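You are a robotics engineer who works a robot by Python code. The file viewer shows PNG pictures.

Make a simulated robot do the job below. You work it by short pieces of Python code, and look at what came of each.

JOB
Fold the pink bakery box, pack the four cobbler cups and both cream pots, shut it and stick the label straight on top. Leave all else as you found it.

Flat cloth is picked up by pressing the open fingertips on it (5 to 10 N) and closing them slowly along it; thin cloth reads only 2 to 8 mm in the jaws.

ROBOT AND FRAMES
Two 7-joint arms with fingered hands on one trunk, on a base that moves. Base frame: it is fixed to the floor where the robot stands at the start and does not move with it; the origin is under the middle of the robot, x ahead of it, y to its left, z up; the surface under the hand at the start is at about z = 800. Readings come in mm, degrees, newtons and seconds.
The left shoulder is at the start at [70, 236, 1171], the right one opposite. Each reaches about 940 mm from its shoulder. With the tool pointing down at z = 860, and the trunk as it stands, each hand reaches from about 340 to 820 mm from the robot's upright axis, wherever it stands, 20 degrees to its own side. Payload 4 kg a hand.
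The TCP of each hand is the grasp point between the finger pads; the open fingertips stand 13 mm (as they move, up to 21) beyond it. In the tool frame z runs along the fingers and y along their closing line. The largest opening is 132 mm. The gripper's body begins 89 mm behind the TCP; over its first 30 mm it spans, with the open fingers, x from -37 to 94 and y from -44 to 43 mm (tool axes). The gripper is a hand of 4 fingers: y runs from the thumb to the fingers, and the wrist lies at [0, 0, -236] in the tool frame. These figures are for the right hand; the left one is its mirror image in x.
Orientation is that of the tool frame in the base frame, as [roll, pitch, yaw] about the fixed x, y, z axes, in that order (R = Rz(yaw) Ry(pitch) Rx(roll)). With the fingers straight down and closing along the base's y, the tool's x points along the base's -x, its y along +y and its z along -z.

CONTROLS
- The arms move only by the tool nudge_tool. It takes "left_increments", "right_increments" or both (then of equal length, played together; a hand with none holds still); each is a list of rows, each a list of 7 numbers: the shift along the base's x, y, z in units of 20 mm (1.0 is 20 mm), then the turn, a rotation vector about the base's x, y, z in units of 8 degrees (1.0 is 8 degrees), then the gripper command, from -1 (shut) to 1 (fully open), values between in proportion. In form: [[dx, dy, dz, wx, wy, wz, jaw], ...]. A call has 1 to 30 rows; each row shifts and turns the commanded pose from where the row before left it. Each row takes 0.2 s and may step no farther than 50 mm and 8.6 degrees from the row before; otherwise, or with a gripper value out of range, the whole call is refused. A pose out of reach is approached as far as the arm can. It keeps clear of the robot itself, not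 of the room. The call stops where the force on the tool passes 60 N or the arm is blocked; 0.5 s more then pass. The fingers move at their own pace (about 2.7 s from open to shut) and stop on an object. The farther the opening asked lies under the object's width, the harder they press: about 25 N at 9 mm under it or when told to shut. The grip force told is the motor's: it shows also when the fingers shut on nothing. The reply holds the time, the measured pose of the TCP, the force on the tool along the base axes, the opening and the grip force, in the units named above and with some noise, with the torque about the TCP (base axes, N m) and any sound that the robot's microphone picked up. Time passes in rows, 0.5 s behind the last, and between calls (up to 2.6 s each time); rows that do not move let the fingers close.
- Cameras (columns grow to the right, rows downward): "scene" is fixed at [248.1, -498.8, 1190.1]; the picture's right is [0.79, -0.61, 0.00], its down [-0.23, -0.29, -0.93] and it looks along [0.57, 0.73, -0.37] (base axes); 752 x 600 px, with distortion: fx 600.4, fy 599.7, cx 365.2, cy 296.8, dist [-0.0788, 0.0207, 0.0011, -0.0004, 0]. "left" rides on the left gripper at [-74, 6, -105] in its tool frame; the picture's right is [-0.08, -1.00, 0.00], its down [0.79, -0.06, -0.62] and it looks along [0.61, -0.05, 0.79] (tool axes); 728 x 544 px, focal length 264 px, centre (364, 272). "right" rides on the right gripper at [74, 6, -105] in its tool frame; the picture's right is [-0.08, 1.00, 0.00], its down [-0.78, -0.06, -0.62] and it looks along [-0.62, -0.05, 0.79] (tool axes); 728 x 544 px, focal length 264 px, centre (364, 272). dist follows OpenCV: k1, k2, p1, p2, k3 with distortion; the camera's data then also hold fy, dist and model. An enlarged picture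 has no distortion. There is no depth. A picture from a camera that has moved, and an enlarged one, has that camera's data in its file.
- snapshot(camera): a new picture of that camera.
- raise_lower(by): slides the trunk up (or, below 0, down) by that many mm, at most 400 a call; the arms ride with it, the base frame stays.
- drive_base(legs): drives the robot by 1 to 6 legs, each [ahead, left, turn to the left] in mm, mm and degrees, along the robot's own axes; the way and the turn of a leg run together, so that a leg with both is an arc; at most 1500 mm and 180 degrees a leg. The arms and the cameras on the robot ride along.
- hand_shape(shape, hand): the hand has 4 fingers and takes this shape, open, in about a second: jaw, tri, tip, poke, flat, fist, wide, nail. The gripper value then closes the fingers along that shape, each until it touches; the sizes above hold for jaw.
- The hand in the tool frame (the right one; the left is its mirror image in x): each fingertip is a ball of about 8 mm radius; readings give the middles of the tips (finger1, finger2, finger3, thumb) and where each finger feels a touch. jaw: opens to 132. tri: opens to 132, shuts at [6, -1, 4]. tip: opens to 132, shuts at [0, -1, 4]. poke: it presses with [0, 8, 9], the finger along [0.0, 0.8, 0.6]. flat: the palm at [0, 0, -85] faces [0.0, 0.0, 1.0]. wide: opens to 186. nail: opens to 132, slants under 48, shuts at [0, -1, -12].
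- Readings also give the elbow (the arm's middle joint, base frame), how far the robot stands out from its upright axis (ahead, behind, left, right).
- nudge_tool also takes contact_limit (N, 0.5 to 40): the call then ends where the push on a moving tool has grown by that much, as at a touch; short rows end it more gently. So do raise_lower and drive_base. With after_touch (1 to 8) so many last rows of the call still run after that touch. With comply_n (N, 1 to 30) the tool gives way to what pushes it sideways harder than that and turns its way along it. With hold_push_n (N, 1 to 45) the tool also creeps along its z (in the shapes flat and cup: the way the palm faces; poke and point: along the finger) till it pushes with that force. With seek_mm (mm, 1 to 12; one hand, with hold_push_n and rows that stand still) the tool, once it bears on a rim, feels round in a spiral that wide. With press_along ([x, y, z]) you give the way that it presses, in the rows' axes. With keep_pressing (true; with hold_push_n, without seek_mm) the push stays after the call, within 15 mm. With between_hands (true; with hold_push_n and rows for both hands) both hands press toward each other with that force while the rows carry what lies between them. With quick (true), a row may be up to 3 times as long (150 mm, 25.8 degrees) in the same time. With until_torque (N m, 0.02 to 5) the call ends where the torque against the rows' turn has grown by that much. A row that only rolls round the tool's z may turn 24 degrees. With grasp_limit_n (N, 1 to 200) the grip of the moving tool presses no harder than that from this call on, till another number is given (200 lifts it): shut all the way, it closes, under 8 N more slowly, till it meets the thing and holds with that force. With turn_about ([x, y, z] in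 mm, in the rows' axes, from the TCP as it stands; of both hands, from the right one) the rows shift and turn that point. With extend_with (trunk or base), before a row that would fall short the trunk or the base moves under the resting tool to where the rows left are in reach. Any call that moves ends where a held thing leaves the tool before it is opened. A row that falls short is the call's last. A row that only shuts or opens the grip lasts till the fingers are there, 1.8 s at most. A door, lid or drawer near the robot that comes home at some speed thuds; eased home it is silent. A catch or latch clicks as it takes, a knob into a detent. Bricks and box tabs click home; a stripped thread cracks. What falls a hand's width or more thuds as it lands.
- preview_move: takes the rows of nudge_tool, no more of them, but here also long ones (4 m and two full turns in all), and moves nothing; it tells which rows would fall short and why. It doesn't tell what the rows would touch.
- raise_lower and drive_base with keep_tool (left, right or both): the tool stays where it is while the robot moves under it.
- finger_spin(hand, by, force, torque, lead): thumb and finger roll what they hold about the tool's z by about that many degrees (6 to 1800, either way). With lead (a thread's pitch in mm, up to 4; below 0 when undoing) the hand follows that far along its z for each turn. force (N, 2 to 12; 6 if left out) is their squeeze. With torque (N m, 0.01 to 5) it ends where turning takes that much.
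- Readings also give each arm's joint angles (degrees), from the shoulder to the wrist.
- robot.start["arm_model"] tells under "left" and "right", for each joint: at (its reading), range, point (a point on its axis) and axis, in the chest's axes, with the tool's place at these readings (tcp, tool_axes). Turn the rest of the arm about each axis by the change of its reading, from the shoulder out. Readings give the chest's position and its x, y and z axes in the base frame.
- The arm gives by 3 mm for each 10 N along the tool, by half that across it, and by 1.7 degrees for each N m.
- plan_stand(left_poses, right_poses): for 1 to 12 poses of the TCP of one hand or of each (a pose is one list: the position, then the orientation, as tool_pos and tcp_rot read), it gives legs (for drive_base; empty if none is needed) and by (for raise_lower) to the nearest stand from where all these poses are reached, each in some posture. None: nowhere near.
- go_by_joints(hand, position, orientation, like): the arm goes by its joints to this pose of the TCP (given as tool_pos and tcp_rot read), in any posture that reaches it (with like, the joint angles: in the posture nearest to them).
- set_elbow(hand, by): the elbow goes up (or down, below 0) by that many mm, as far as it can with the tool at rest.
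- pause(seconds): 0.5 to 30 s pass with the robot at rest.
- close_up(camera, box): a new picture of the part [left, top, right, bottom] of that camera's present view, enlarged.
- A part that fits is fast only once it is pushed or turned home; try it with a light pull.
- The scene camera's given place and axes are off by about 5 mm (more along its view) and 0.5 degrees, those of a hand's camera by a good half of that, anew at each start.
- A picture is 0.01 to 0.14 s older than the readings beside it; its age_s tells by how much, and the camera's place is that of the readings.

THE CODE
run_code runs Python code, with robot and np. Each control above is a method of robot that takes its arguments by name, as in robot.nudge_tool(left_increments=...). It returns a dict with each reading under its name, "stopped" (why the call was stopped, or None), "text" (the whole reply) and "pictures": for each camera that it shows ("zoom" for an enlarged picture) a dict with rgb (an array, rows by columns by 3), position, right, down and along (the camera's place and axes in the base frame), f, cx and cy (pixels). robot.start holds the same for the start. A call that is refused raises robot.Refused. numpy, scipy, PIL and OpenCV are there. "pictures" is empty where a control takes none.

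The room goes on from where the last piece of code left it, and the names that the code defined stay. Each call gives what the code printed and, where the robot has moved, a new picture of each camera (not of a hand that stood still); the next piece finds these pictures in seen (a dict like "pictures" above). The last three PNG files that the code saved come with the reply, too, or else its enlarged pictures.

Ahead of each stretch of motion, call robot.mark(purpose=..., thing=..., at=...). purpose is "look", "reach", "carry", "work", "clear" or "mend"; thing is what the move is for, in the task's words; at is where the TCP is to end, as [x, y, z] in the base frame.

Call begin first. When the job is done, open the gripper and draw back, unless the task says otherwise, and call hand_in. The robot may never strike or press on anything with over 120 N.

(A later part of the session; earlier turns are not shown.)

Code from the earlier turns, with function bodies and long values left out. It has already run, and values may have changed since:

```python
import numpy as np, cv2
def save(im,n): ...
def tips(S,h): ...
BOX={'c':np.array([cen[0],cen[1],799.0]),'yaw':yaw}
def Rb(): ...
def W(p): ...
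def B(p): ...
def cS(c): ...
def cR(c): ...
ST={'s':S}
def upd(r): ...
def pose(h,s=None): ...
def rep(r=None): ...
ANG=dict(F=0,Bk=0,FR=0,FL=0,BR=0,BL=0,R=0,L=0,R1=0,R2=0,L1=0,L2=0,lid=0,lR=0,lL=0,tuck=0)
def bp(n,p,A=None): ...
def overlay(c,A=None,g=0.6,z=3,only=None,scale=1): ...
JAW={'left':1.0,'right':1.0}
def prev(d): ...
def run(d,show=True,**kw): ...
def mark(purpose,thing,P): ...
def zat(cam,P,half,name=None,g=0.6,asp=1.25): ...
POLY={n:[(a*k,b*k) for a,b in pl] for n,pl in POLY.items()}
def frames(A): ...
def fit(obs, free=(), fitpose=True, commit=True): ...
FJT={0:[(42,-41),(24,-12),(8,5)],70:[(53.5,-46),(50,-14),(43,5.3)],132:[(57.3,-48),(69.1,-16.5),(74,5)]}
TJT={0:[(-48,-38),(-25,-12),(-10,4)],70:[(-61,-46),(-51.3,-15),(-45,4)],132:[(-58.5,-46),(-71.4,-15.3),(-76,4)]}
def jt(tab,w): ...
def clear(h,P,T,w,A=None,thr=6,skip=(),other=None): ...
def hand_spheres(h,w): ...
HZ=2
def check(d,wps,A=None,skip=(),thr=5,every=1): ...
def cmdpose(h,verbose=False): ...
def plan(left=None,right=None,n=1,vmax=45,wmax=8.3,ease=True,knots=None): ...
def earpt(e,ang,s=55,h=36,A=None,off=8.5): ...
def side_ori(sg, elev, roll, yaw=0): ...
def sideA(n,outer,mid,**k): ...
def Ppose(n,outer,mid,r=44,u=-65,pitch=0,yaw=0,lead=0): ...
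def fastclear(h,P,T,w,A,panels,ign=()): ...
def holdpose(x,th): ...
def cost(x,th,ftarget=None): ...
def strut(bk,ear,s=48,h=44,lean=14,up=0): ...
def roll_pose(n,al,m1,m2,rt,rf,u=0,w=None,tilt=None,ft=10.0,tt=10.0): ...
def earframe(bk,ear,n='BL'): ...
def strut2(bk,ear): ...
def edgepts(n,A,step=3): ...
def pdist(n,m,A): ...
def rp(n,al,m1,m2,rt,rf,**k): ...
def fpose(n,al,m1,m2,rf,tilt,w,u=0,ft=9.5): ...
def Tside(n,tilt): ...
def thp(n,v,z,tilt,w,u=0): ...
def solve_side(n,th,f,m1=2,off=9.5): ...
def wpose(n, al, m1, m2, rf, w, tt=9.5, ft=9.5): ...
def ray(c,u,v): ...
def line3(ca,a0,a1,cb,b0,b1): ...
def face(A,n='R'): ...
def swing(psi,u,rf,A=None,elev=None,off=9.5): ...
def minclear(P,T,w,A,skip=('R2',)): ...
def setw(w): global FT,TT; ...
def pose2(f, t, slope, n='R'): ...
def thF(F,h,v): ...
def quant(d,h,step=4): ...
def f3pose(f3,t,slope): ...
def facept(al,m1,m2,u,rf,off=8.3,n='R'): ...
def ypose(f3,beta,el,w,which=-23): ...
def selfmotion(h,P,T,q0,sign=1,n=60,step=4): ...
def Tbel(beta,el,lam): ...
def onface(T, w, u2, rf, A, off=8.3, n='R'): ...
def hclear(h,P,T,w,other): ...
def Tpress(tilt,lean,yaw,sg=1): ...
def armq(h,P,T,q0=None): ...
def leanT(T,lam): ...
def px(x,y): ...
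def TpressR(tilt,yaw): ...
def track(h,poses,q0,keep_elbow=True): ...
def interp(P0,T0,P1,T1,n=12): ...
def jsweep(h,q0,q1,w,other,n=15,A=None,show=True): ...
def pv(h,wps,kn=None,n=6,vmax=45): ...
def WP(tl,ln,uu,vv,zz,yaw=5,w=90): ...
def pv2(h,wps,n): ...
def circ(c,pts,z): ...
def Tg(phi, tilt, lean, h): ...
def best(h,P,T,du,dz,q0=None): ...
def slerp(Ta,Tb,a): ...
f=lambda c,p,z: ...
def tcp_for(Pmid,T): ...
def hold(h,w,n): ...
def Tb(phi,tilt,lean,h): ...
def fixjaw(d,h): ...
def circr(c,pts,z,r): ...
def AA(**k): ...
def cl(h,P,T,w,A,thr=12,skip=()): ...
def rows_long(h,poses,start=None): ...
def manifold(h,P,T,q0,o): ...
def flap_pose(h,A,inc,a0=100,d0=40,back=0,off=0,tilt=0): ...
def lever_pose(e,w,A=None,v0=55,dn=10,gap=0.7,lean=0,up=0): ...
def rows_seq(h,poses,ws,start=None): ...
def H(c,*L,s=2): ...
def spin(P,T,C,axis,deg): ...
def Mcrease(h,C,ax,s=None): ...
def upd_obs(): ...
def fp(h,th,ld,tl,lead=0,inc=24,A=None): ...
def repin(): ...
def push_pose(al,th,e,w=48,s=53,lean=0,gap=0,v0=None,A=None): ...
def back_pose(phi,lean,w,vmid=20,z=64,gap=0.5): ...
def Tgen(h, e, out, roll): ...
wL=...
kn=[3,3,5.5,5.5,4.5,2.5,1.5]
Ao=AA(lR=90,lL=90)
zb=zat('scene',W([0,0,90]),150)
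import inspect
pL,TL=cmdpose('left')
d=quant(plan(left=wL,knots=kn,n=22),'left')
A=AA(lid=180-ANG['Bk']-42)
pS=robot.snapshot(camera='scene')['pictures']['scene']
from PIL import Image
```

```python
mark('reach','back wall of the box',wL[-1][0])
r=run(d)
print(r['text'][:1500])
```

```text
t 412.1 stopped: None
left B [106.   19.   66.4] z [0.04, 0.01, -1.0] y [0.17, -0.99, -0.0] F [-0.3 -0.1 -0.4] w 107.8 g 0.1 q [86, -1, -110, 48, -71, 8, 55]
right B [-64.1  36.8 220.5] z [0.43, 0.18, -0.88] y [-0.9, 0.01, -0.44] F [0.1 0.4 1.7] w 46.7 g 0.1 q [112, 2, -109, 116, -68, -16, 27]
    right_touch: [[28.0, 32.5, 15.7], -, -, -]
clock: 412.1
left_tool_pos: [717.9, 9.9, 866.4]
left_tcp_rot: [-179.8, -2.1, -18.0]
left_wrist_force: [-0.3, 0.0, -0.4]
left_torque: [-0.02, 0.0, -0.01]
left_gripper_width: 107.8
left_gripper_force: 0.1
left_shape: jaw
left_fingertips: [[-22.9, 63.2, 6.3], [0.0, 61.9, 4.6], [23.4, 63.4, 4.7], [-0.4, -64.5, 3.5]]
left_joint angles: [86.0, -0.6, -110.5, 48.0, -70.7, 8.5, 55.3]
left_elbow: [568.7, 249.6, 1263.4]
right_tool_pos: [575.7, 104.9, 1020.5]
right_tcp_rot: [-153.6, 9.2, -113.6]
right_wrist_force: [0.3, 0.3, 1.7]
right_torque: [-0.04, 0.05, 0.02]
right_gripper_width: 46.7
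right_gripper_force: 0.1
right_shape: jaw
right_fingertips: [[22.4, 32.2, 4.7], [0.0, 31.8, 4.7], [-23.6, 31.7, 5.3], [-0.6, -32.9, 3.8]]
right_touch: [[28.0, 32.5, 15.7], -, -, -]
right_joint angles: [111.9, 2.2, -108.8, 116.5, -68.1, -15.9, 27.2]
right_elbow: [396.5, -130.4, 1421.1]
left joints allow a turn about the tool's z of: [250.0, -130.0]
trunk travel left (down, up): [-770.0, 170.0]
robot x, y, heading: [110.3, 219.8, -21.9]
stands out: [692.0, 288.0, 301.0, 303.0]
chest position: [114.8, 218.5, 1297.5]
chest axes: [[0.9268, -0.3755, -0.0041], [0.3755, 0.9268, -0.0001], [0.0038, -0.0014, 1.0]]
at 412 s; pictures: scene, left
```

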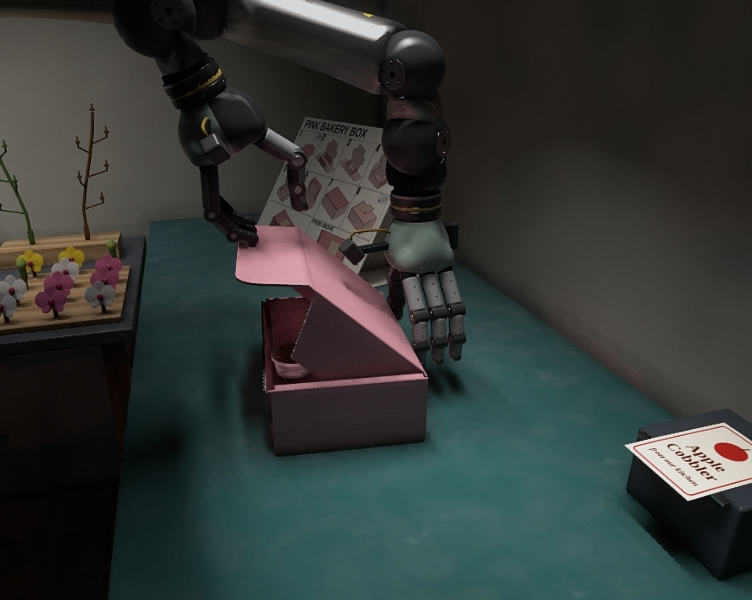

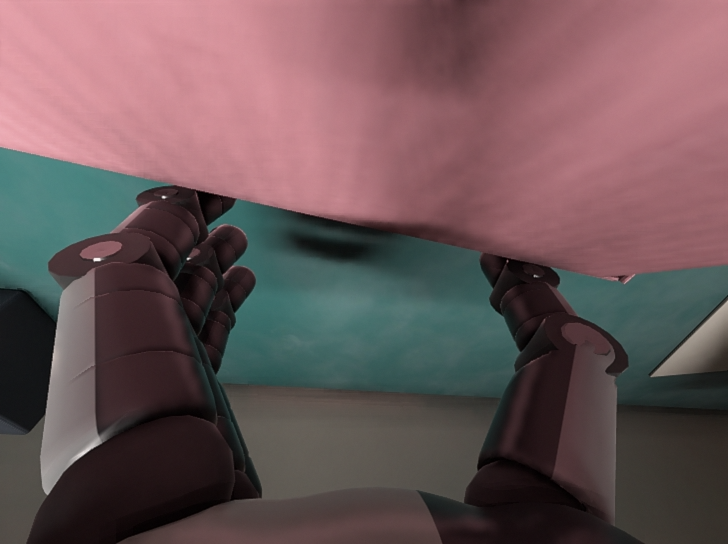

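```python
seq=[(41,36,63),(39.5,45,60),(39,52,58),(38.5,60,56),(38.2,68,55),(38,75,54)]
PS=[push_pose(a,t,e,lean=10) for a,t,e in seq]
p,T=cmdpose('right');print(B(p),B(pose('right')[0]))
for s_,(P,T_,A) in zip(seq,PS):
    print(s_,B(P).round(1),cl('right',P,T_,47,A,thr=6))
R=rows_seq('right',[(P,T_) for P,T_,A in PS],[48]*len(PS))
d=fixjaw({'right_increments':R},'right');print(np.round(R,2));prev(d)
```

```text
[-63.4  36.3 219.2] [-64.1  36.8 220.5]
(41, 36, 63) [-62.7  36.7 216.3] {'tuck': (-0.0, 'f1tip')}
(39.5, 45, 60) [-68.3  36.7 204.8] {'tuck': (-0.1, 'f1tip')}
(39, 52, 58) [-70.2  36.7 197.5] {'tuck': (-0.1, 'f1tip')}
(38.5, 60, 56) [-71.   36.7 189.3] {'tuck': (-0.2, 'f1tip')}
(38.2, 68, 55) [-69.9  36.7 181.5] {'tuck': (-0.3, 'f1tip')}
(38, 75, 54) [-68.1  36.7 175.2] {'tuck': (-0.3, 'f1tip')}
[[ 0.   0.  -0.1 -0.1 -0.1  0.1 -0.3]
 [-0.2  0.1 -0.6 -0.2 -0.3 -0.  -0.3]
 [-0.1  0.  -0.4 -0.1 -0.2  0.  -0.3]
 [-0.   0.  -0.4 -0.1 -0.2 -0.  -0.3]
 [ 0.1 -0.  -0.4 -0.1 -0.1 -0.  -0.3]
 [ 0.1 -0.  -0.3 -0.1 -0.1  0.  -0.3]]
6 rows: every row is in reach
right fingertips at the last pose, as now bent (base frame): [[544.0, 98.0, 950.0], [552.0, 119.0, 953.0], [561.0, 140.0, 955.0], [598.0, 94.0, 992.0]]
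at 412 s; pictures: scene
```

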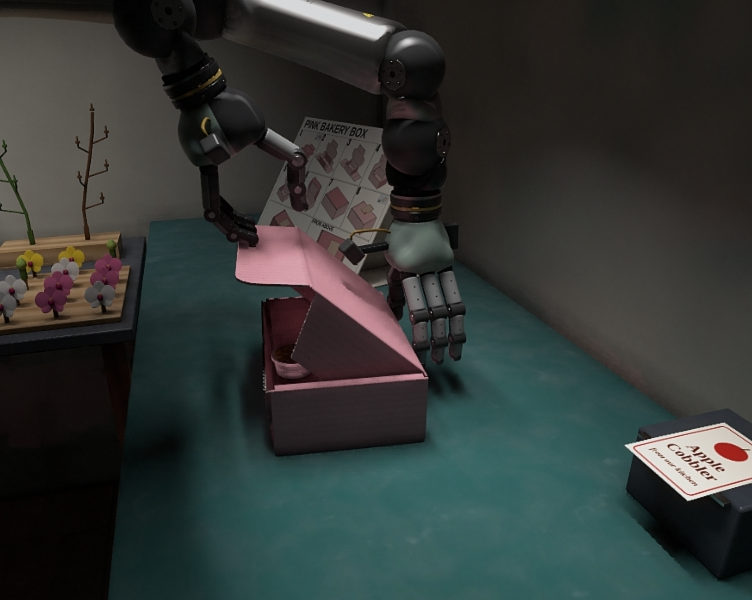

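```python
mark('work','tuck flap of the lid',PS[-1][0])
r=run(d)
A=PS[-1][2]
pS=robot.snapshot(camera='scene')['pictures']['scene']
im=overlay(cS(pS),A,scale=2,only=('lid','tuck','Bk','F','lR'))
Image.fromarray(im[350:1000,350:1050]).resize((1400,1300)).save('a.png')
```

```text
t 413.7 stopped: None
left B [105.9  19.4  66.5] z [0.04, 0.01, -1.0] y [0.17, -0.99, -0.0] F [ 0.9  0.2 -0.4] w 107.8 g 0.1 q [86, -1, -111, 48, -71, 9, 55]
right B [-69.9  37.3 177.4] z [0.57, 0.17, -0.8] y [-0.81, -0.0, -0.58] F [-2.3 -0.9  2.9] w 47.2 g 0.0 q [108, -6, -116, 118, -72, -31, 37]
    right_touch: [[28.3, 33.2, 13.6], -, -, -]
at 414 s; pictures: scene, right, a.png
```

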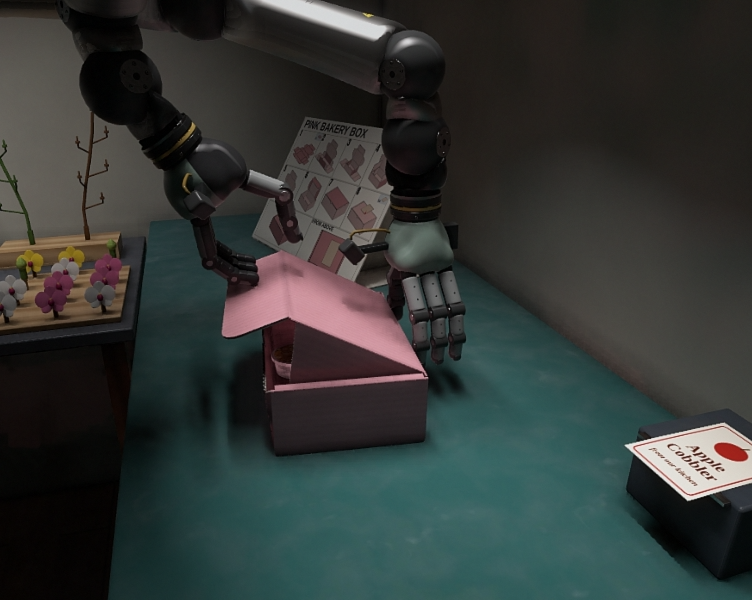

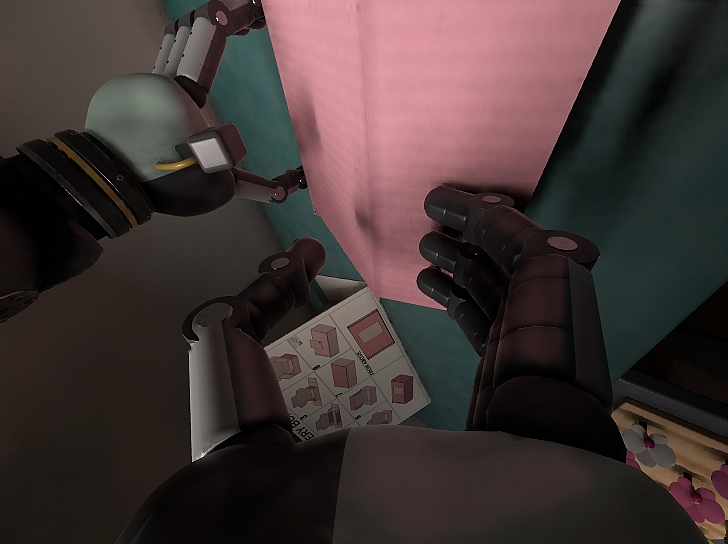

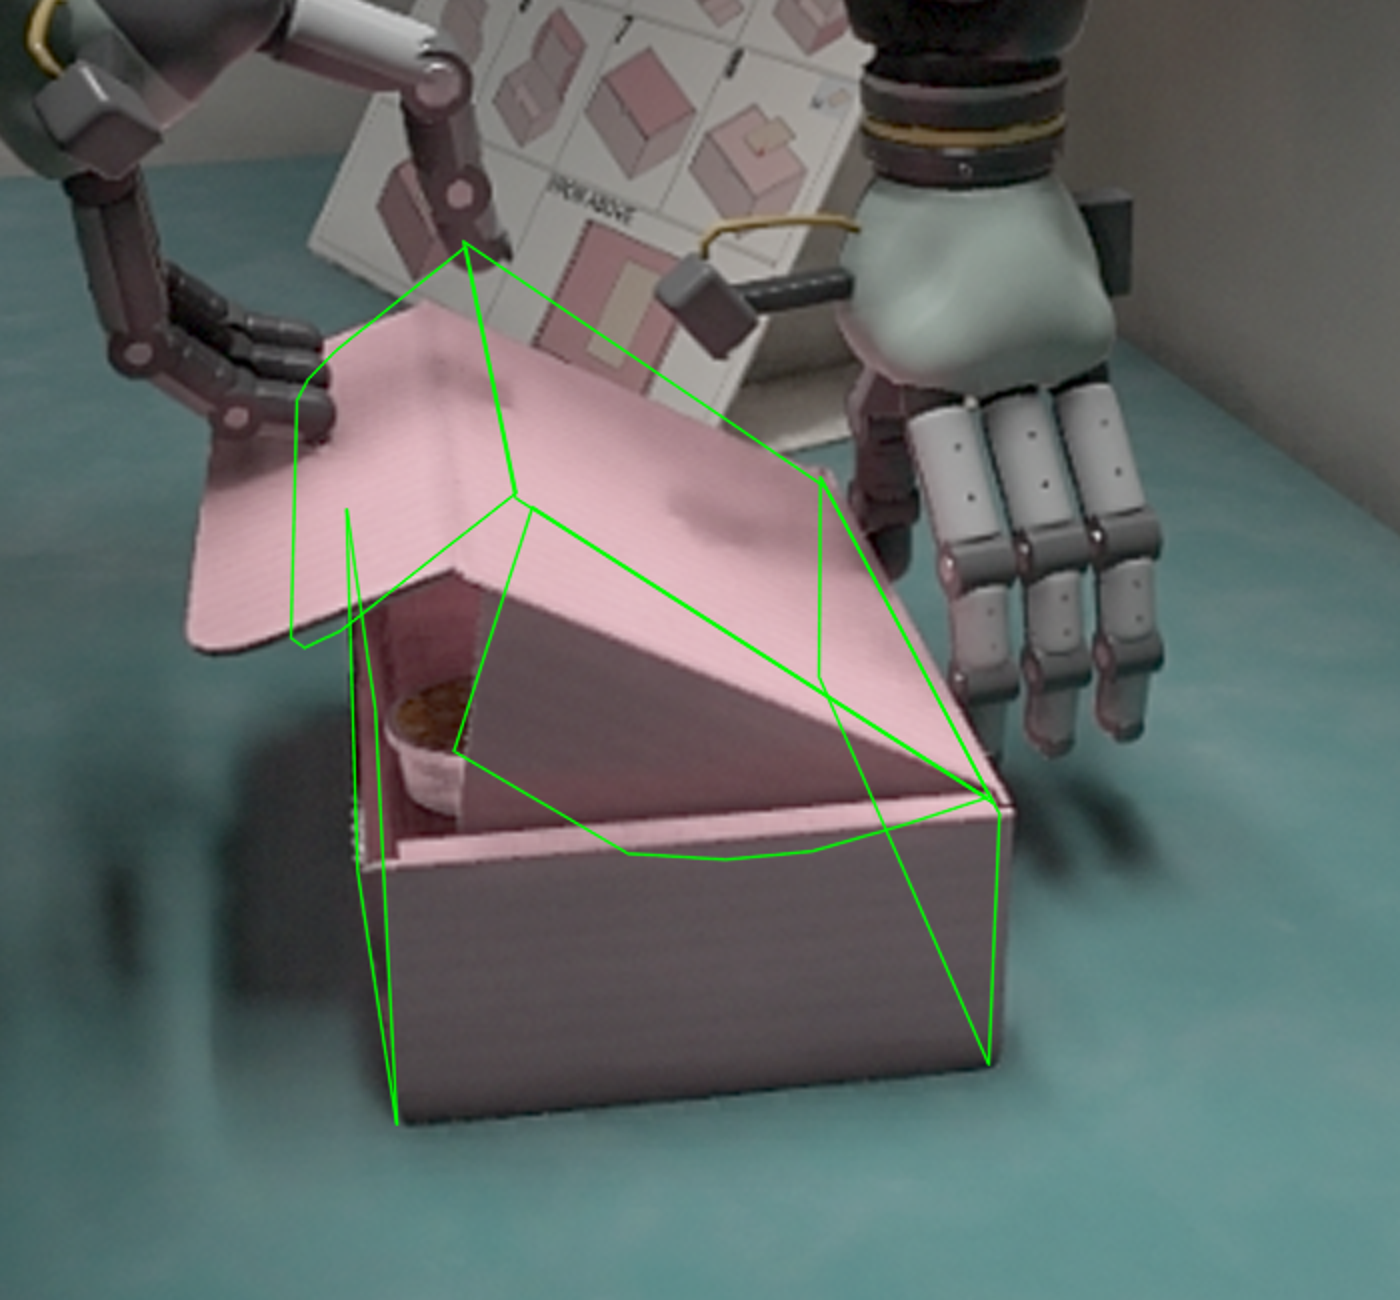

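```python
print(POLY['lid'],POLY['tuck'],POLY['lR'],POLY['F'])
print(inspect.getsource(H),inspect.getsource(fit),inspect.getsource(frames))
c=cS(pS)
im=zat(c,W([-70,-60,130]),110,'z1.png',0.7) if False else None
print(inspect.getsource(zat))
print(B(tips('right')).round(1))
print(r['text'])
```

```text
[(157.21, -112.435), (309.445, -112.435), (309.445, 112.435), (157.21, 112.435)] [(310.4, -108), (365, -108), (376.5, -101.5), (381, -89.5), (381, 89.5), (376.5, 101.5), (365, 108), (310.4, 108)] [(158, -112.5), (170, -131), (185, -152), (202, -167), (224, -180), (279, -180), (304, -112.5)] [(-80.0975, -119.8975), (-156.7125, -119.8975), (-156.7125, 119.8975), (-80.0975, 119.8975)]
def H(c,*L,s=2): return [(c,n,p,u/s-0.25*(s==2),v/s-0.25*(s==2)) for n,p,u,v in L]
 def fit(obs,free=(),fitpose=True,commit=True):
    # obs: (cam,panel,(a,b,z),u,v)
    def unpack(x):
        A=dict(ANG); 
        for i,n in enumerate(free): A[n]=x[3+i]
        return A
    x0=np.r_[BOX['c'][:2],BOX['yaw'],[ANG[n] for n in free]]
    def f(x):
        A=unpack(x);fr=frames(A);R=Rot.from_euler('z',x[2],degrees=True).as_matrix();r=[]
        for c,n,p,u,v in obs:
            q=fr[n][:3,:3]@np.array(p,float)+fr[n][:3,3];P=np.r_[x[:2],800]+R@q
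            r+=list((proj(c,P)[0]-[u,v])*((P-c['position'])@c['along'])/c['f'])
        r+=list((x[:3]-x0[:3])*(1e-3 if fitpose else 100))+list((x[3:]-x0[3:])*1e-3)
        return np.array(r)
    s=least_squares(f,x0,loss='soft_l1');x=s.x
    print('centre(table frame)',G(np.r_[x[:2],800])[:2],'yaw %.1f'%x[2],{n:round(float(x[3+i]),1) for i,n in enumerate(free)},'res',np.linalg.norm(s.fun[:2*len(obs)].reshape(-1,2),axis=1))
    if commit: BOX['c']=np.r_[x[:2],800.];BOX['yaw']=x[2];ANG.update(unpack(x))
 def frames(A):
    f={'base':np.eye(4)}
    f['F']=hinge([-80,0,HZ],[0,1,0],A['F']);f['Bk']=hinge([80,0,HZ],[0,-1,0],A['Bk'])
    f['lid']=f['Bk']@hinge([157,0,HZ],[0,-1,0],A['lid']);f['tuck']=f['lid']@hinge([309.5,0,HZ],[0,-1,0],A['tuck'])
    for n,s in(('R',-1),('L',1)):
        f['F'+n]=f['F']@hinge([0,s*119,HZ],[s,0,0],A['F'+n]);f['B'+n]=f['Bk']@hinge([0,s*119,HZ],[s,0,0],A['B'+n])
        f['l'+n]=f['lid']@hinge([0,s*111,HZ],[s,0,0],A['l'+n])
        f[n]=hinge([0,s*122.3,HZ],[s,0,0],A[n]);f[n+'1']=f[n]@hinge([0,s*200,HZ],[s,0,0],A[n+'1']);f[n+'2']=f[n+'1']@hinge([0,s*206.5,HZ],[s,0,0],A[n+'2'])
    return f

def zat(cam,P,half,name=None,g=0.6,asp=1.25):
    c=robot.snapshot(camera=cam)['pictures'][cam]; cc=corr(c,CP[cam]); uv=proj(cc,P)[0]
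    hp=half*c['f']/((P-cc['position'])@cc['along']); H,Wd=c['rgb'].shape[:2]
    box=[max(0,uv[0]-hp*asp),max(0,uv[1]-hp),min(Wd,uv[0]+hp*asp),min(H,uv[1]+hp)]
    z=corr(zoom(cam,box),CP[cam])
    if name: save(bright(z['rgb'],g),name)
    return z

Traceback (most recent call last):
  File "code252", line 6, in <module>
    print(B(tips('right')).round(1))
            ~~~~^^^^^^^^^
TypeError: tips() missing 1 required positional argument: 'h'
at 414 s; pictures: none, as the robot has not moved
```

```python
print(r['text'])
z1=zat('scene',W([-20,-110,80]),110,'z1.png',0.6)
pR=robot.snapshot(camera='right')['pictures']['right']
obs=H(cS(pS),('lid',(309.5,-112.4,0),577.5,635),('lid',(309.5,112.4,0),562.5,501.5),('base',(-80,-124,0),548,911),('base',(82,-124,0),850,883))
fit(obs,('lid',),commit=False)
```

```text
clock: 413.7
left_tool_pos: [718.0, 10.3, 866.5]
left_tcp_rot: [-179.8, -2.1, -17.9]
left_wrist_force: [0.9, -0.3, -0.4]
left_torque: [-0.01, 0.02, 0.03]
left_gripper_width: 107.8
left_gripper_force: 0.1
left_shape: jaw
left_fingertips: [[-22.9, 63.2, 6.3], [0.0, 61.9, 4.6], [23.4, 63.4, 4.7], [-0.4, -64.5, 3.5]]
left_joint angles: [85.9, -0.7, -110.6, 47.8, -70.7, 8.6, 55.2]
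left_elbow: [572.5, 253.5, 1263.4]
right_tool_pos: [570.8, 108.1, 977.4]
right_tcp_rot: [-143.9, 7.9, -111.9]
right_wrist_force: [-2.4, 0.3, 2.9]
right_torque: [-0.02, 0.12, -0.04]
right_gripper_width: 47.2
right_gripper_force: 0.0
right_shape: jaw
right_fingertips: [[22.7, 33.1, 5.0], [0.0, 31.8, 4.7], [-23.6, 31.7, 5.3], [-0.6, -32.9, 3.8]]
right_touch: [[28.3, 33.2, 13.6], -, -, -]
right_joint angles: [108.1, -6.5, -115.7, 117.6, -71.5, -30.6, 36.9]
right_elbow: [414.0, -86.2, 1393.3]
right joints allow a turn about the tool's z of: [140.0, -150.0]
trunk travel left (down, up): [-777.0, 163.0]
robot x, y, heading: [110.3, 219.8, -21.9]
stands out: [692.0, 288.0, 301.0, 299.0]
chest position: [114.3, 219.0, 1297.6]
chest axes: [[0.9268, -0.3755, -0.0036], [0.3755, 0.9268, -0.0004], [0.0034, -0.001, 1.0]]
centre(table frame) [ 6.1 -5.4] yaw -28.1 {'lid': 63.1} res [1.5 0.4 0.6 0.9]
at 414 s; pictures: z1.png
```

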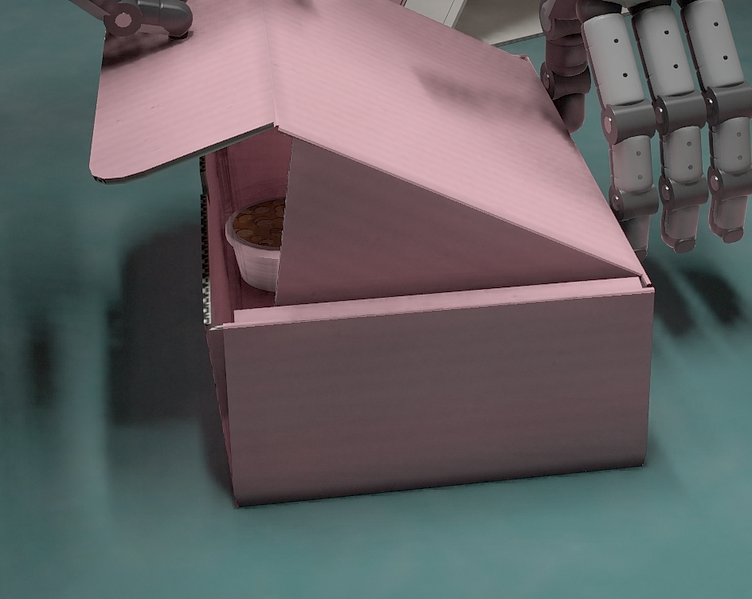

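```python
r=upd(robot.pause(seconds=0.6));rep(r)
s=ST['s'];print(s['right_wrist_force'],s.get('right_mean force'),s['right_torque'])
print(B(tips(s,'right')).round(1))
A=AA(lid=63.1,tuck=48)
im=overlay(z1,A,scale=2,only=('lid','tuck','Bk','F','lR'));Image.fromarray(im).save('a.png')
im=overlay(cR(pR),A,scale=2,only=('lid','tuck'));Image.fromarray(im).save('b.png')
```

```text
t 414.3 stopped: None
left B [105.8  19.4  66.5] z [0.04, 0.01, -1.0] y [0.17, -0.99, -0.0] F [-0.7 -0.7  0.4] w 107.8 g 0.1 q [86, -1, -111, 48, -71, 9, 55]
right B [-70.   37.3 177.3] z [0.57, 0.17, -0.8] y [-0.81, -0.0, -0.58] F [-2.1 -0.1  2.4] w 47.3 g 0.0 q [108, -6, -116, 118, -72, -31, 37]
    right_touch: [[28.4, 33.4, 14.3], -, -, -]
[-1.9, 0.9, 2.4] [-1.91, 1.37, 2.65] [0.02, 0.13, -0.06]
[[-91.7  15.7 150.9]
 [-93.1  38.  155. ]
 [-95.1  61.4 157.8]
 [-41.1  38.6 193.5]]
at 414 s; pictures: scene, a.png, b.png
```

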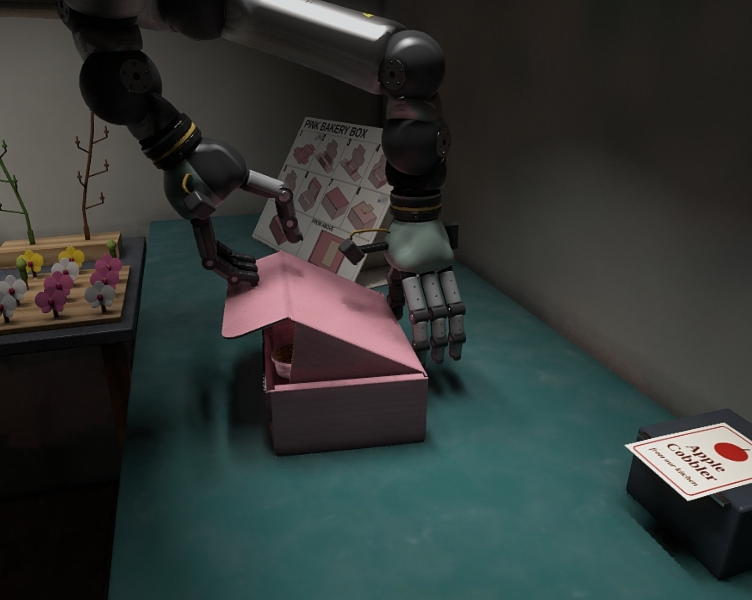

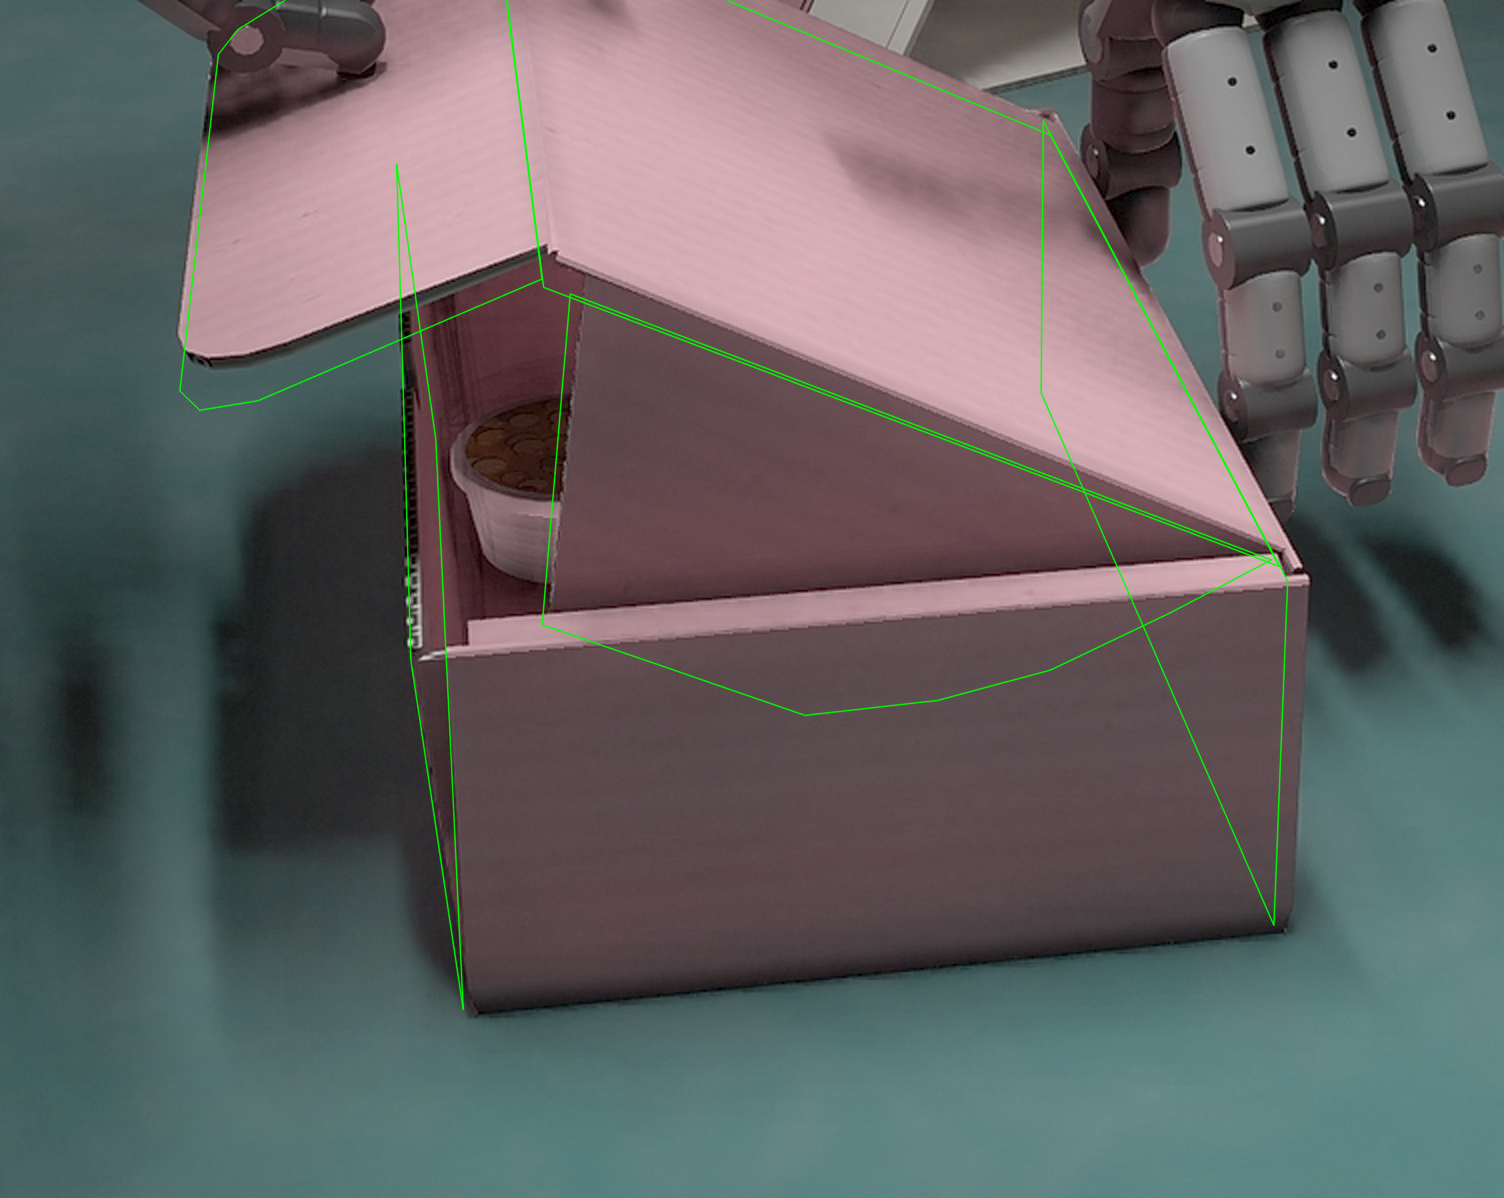

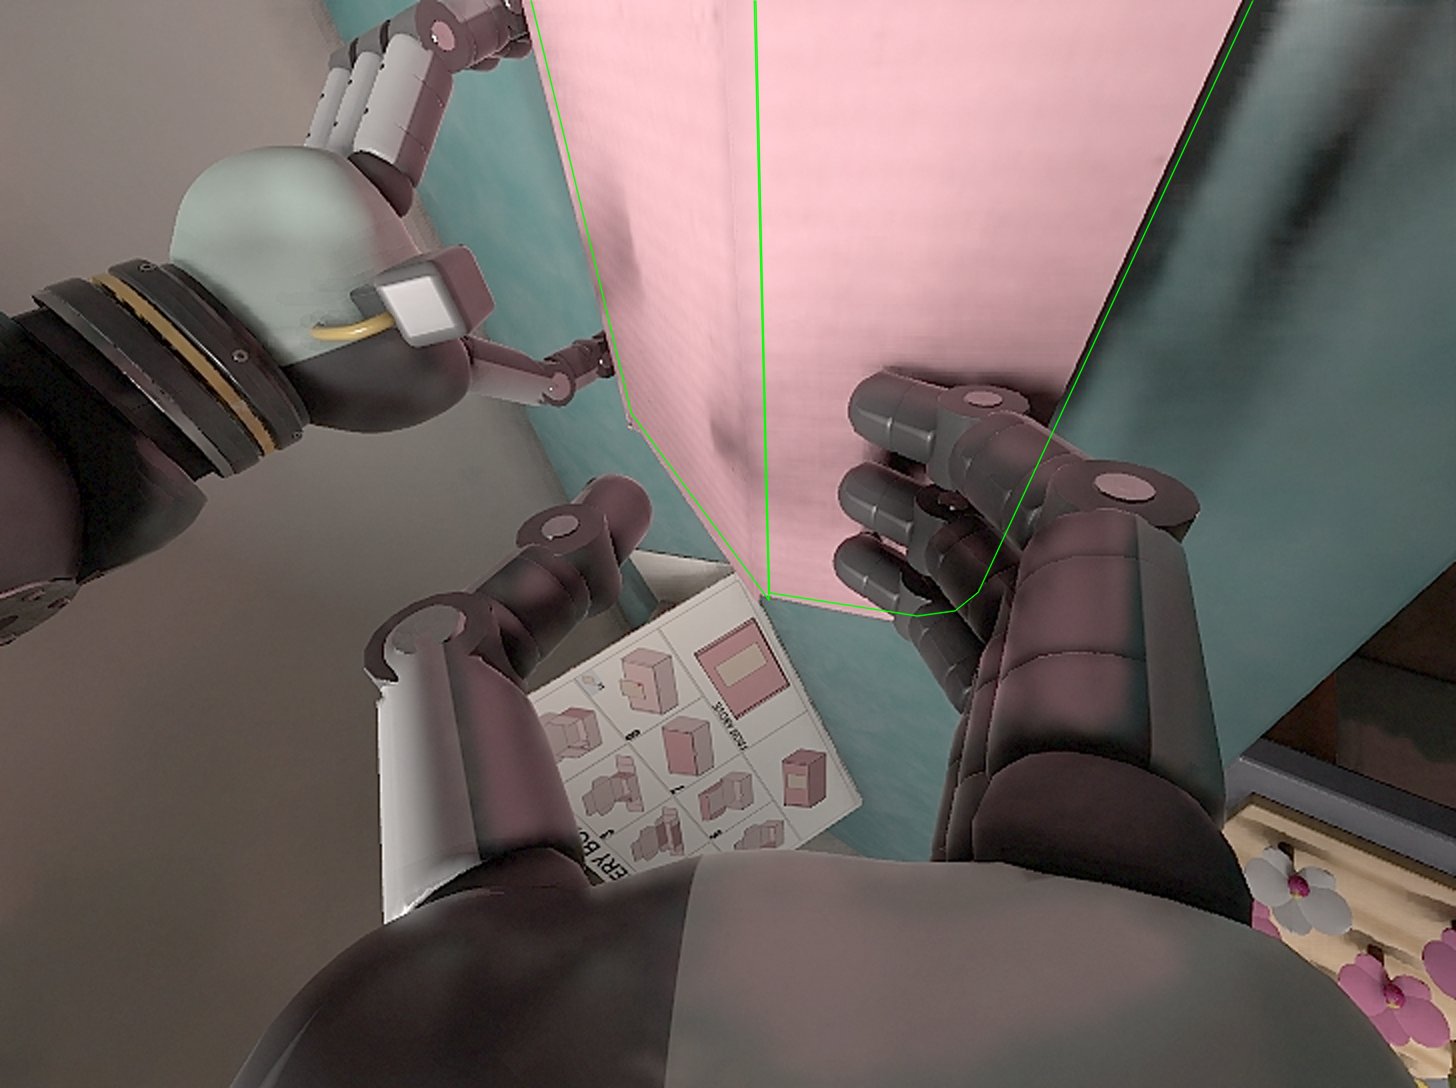

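```python
cr=cR(pR)
obs=H(z1,('lid',(309.5,-112.4,0),556,259),('lid',(157.2,-112.4,0),1283,551),('tuck',(365,-108,0),262,349),('tuck',(310.4,-108,0),548,246),
      ('R',(-80,-124,0),470,1012),('R',(80,-124,0),1288,930),('R',(-80,-200,0),428,660),('R',(80,-200,0),1308,583))+\
    H(cS(pS),('lid',(309.5,112.4,0),562.5,501.5))+H(cr,('lid',(309.5,112.4,0),762,597),('lid',(157.2,112.4,0),630,425))
fit(obs,('lid','tuck'),commit=True)
print(HZ,ANG)
im=overlay(z1,ANG,scale=2,only=('lid','tuck','Bk','F','lR'));Image.fromarray(im).save('a.png')
im=overlay(cr,ANG,scale=2,only=('lid','tuck'));Image.fromarray(im).save('b.png')
s=ST['s'];P,T=pose('right');tc=P+T@np.r_[28.4,33.4,14.3];print('touch B',B(tc))
M=frames(ANG)['tuck'];q=np.linalg.inv(M)@np.r_[B(tc),1];print('touch in tuck',q[0]-309.5,q[1:3])
ax=Rb()@np.r_[0,1,0]
for n,a in(('lid',157),('tuck',309.5)):
    C=W(bp(n,(a,0,HZ)));F=np.array(s['right_mean force']);print(n,B(C),np.cross(tc-C,F)@ax/1000,Mcrease('right',C,ax))
print(M[:3,:3].T@Rb().T@F)
```

```text
centre(table frame) [  4.5 -10.4] yaw -27.1 {'lid': 62.3, 'tuck': 43.8} res [1.1 1.5 1.8 0.8 1.  1.6 2.3 1.1 1.6 4.5 3.6]
2 {'F': np.float64(86.26321189712397), 'Bk': np.float64(90.06073700655512), 'FR': 90, 'FL': 90, 'BR': 90, 'BL': 90, 'R': 90, 'L': 90, 'R1': 90, 'R2': 90, 'L1': 90, 'L2': 90, 'lid': np.float64(62.28112409056102), 'lR': 97, 'lL': 97, 'tuck': np.float64(43.789727683853165)}
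touch B [-85.9  10.8 142.5]
touch in tuck 31.596259494251683 [10.8  0.5]
lid [79.9  0.  79. ] 0.2919662013991979 0.2925732640132707
tuck [-55.2  -0.  149.8] 0.09858400336445454 0.09919106597852742
[ 1.5  0.3 -3.2]
at 414 s; pictures: a.png, b.png
```

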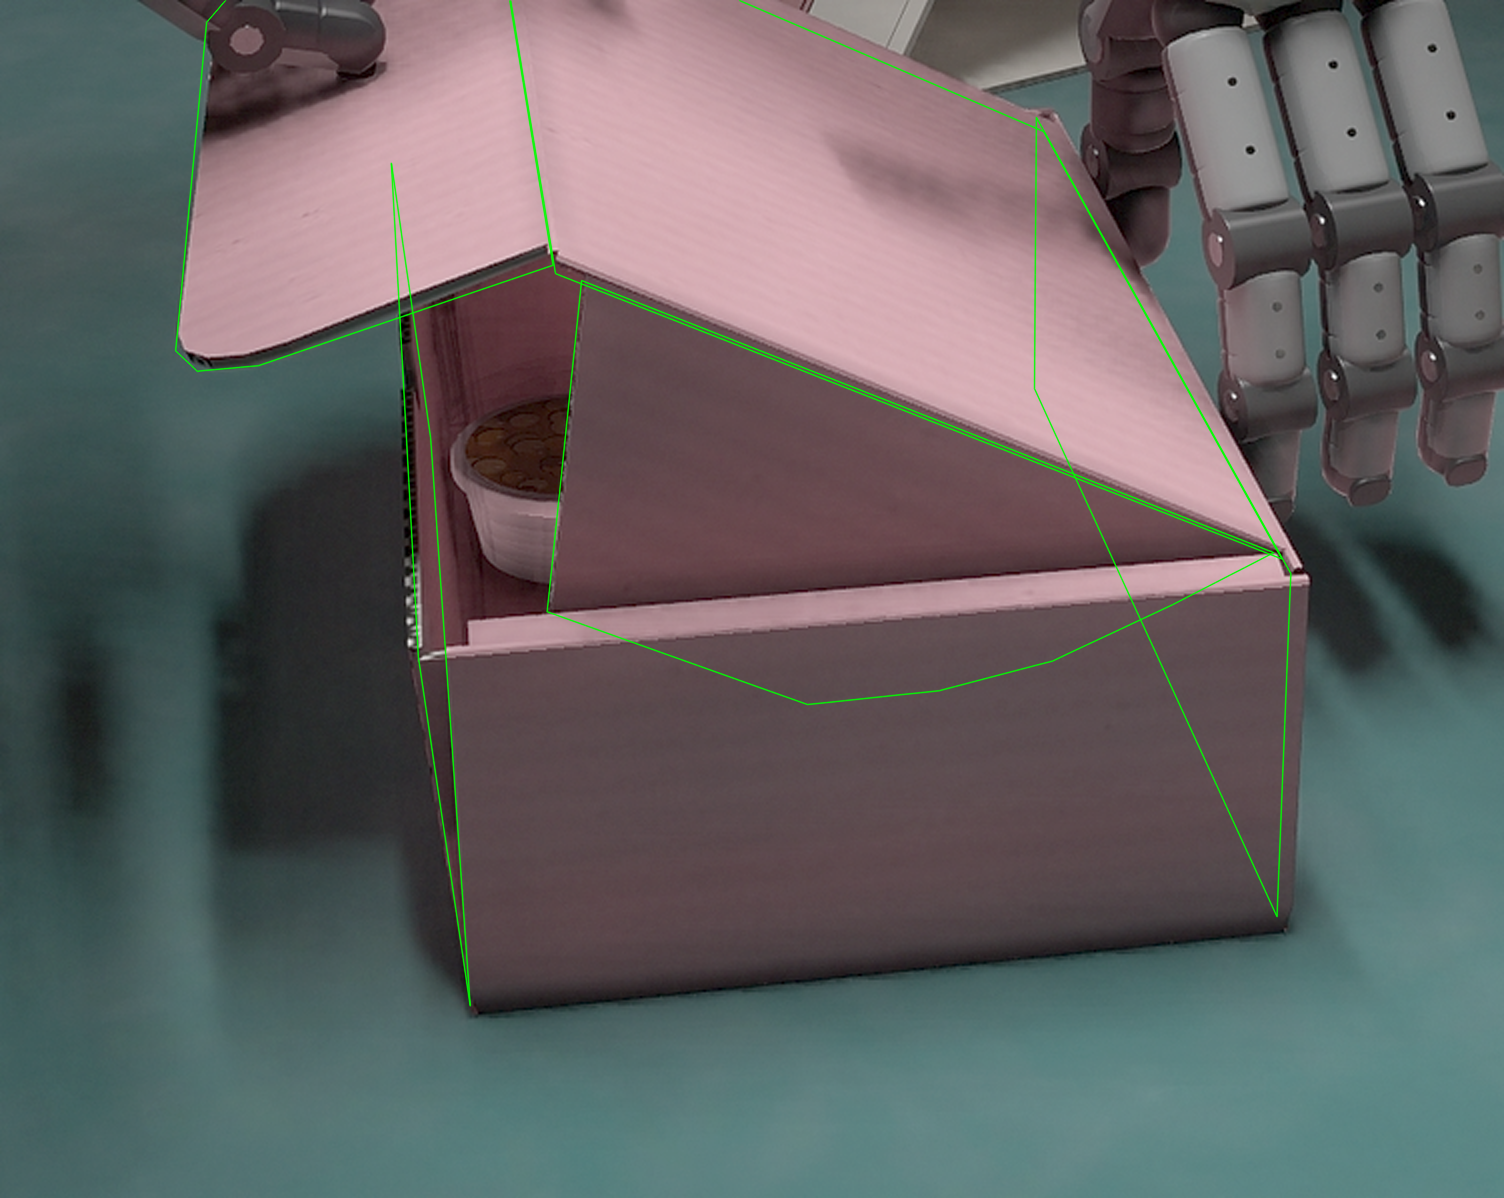

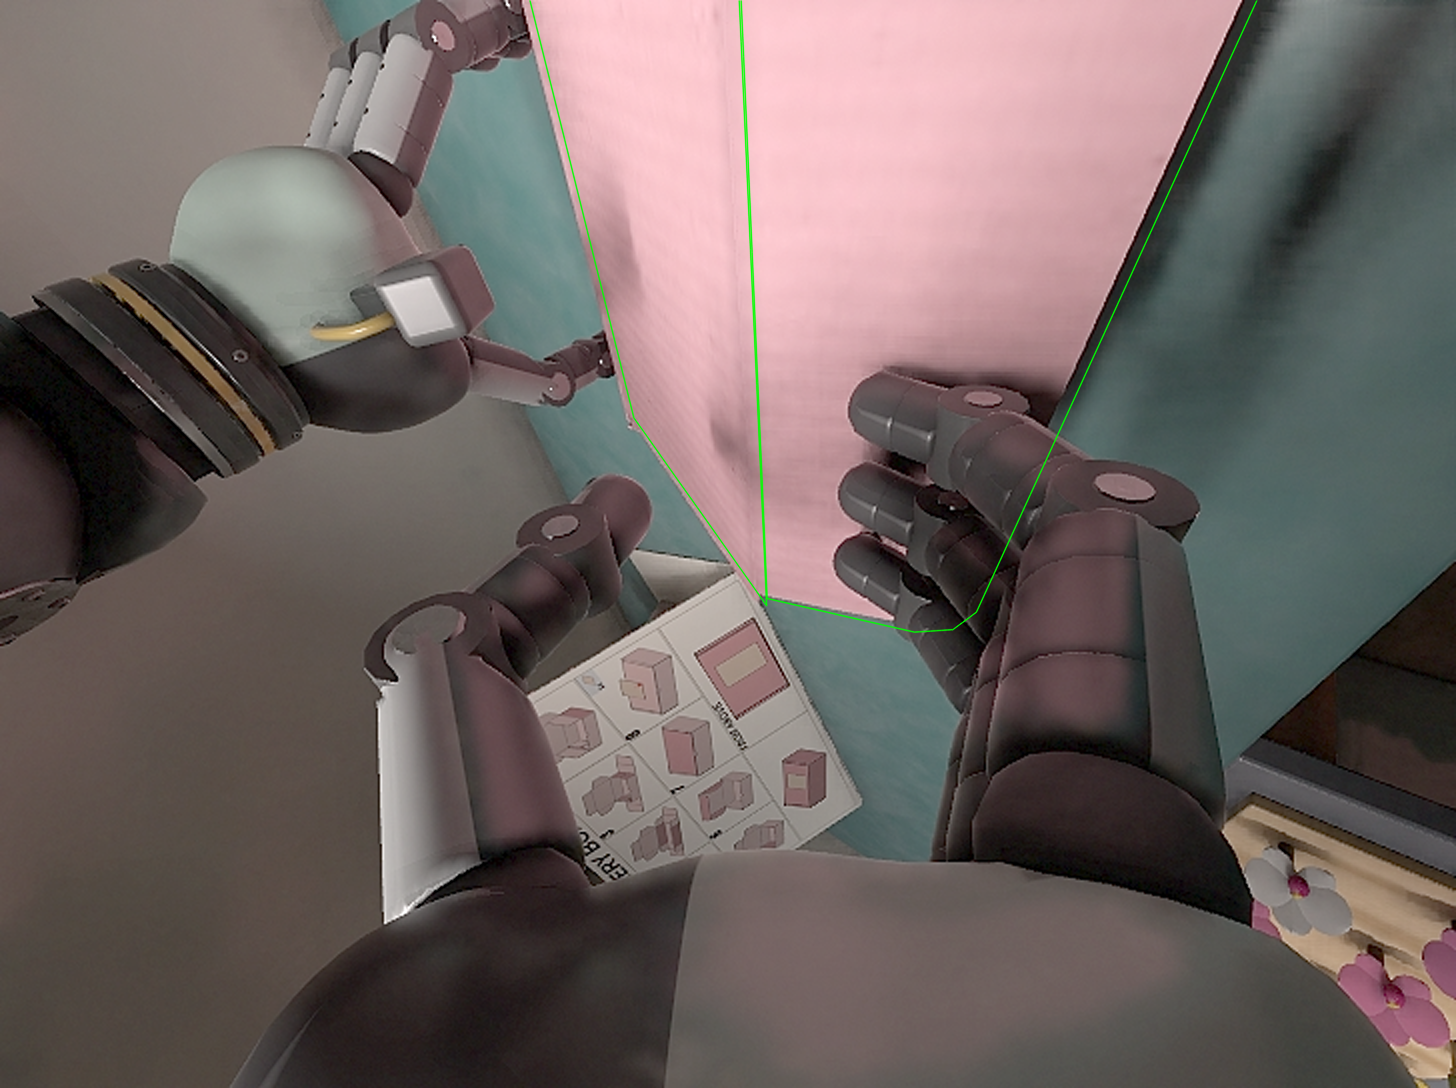

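```python
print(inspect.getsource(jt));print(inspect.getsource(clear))
for w in (4,10,20,30,47,66): print(w,jt(FJT,w).round(1).tolist(),jt(TJT,w).round(1).tolist())
import matplotlib
print('mpl ok')
```

```text
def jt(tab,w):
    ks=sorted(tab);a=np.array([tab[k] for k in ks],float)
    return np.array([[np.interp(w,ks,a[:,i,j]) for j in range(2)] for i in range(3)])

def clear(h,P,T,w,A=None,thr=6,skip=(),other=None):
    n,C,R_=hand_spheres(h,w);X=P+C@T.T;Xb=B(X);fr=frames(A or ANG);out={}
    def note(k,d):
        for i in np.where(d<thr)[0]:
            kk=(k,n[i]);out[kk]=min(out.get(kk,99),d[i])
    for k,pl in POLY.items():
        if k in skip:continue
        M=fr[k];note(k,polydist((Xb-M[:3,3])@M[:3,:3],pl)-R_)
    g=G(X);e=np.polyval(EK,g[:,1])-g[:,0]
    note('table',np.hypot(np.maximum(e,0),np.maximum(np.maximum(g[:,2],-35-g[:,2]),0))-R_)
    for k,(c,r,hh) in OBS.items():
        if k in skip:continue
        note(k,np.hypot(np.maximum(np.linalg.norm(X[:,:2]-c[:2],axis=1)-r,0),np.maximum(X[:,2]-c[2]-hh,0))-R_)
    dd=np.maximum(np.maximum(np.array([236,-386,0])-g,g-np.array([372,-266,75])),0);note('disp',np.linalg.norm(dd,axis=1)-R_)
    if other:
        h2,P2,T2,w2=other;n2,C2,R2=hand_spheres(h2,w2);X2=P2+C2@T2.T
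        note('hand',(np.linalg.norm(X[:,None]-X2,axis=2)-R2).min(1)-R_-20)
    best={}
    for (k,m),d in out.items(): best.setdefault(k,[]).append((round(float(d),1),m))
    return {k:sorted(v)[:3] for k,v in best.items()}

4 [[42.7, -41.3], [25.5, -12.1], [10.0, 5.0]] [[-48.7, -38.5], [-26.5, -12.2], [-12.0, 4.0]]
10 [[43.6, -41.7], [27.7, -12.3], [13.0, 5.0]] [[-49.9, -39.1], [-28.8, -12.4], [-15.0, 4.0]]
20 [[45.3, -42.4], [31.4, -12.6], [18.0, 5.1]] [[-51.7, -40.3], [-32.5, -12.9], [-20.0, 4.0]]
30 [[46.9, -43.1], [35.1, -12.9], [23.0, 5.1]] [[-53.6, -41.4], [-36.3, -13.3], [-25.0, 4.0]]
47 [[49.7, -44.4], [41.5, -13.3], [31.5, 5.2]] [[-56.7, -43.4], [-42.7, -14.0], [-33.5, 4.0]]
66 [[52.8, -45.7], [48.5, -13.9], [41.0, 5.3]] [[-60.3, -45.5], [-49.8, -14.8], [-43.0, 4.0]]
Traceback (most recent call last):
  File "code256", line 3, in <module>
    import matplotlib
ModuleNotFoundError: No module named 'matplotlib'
at 414 s; pictures: none, as the robot has not moved
```

```python
def side(states,name='a.png',sc=3.0,box=(-230,110,30,290)):
    ims=[]
    for (P,T,w,A,txt) in states:
        Wd,Hh=int((box[1]-box[0])*sc/1.6),int((box[3]-box[2])*sc/1.6);k=sc/1.6
        im=np.full((Hh,Wd,3),255,np.uint8);px=lambda p:(int((p[0]-box[0])*k*8),int((box[3]-p[2])*k*8))
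        for n,a0,a1 in(('F',-80,-156.7),('Bk',80,157),('lid',157,309.5),('tuck',309.5,381)):
            q=bp(n,[(a0,0,0),(a1,0,0),(a1,0,3),(a0,0,3)],A);cv2.fillPoly(im,[np.array([px(p) for p in q])],(220,80,120),cv2.LINE_AA,3)
        n,C,R_=hand_spheres('right',w);X=B(P+C@T.T)
        for m,x,r_ in zip(n,X,R_):
            col=(0,0,255) if str(m).startswith('f1') else (0,150,0) if str(m).startswith('th') else (150,150,150)
            cv2.circle(im,px(x),int(r_*k*8),col,1,cv2.LINE_AA,3)
        cv2.putText(im,txt,(5,20),0,0.6,(0,0,0),1,cv2.LINE_AA);ims.append(im)
    while len(ims)%3: ims.append(np.full_like(ims[0],255))
    Image.fromarray(np.vstack([np.hstack(ims[i:i+3]) for i in range(0,len(ims),3)])).save(name)
def hook_pose(al,th,e,w=10,s=55,lean=10,gap=0,v0=20):
    A=AA(lid=180-ANG['Bk']-al,tuck=th);T=Tb(180,-(90-e),lean,'right')
    F=W(bp('tuck',(309.5+s,v0,-9.0-gap),A))
    return F-T@np.r_[0,jt(TJT,w)[2]],T,A
S=[(*pose('right'),47,ANG,'now')]
for al,th,e in((29,42,54),(30,55,54),(31,68,53),(31,85,51),(30,100,50),(24,98,50)):
    P,T,A=hook_pose(al,th,e);S.append((P,T,10,A,f'{al} {th} {e}'));print(al,th,B(P).round(0),cl('right',P,T,10,A,thr=6))
side(S,box=(-200,100,30,250))
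```

```text
29 42 [-124.   19.  146.] {'tuck': (-0.2, 'f1tip')}
30 55 [-121.   19.  136.] {'tuck': (0.7, 'thtip')}
31 68 [-116.   19.  127.] {'tuck': (0.7, 'thtip')}
31 85 [-106.   19.  113.] {'tuck': (0.7, 'thtip')}
30 100 [-95.  19. 101.] {'tuck': (0.7, 'thtip')}
24 98 [-99.  19.  85.] {'F': (4.3, 'thtip'), 'tuck': (0.7, 'thtip')}
at 414 s; pictures: a.png
```

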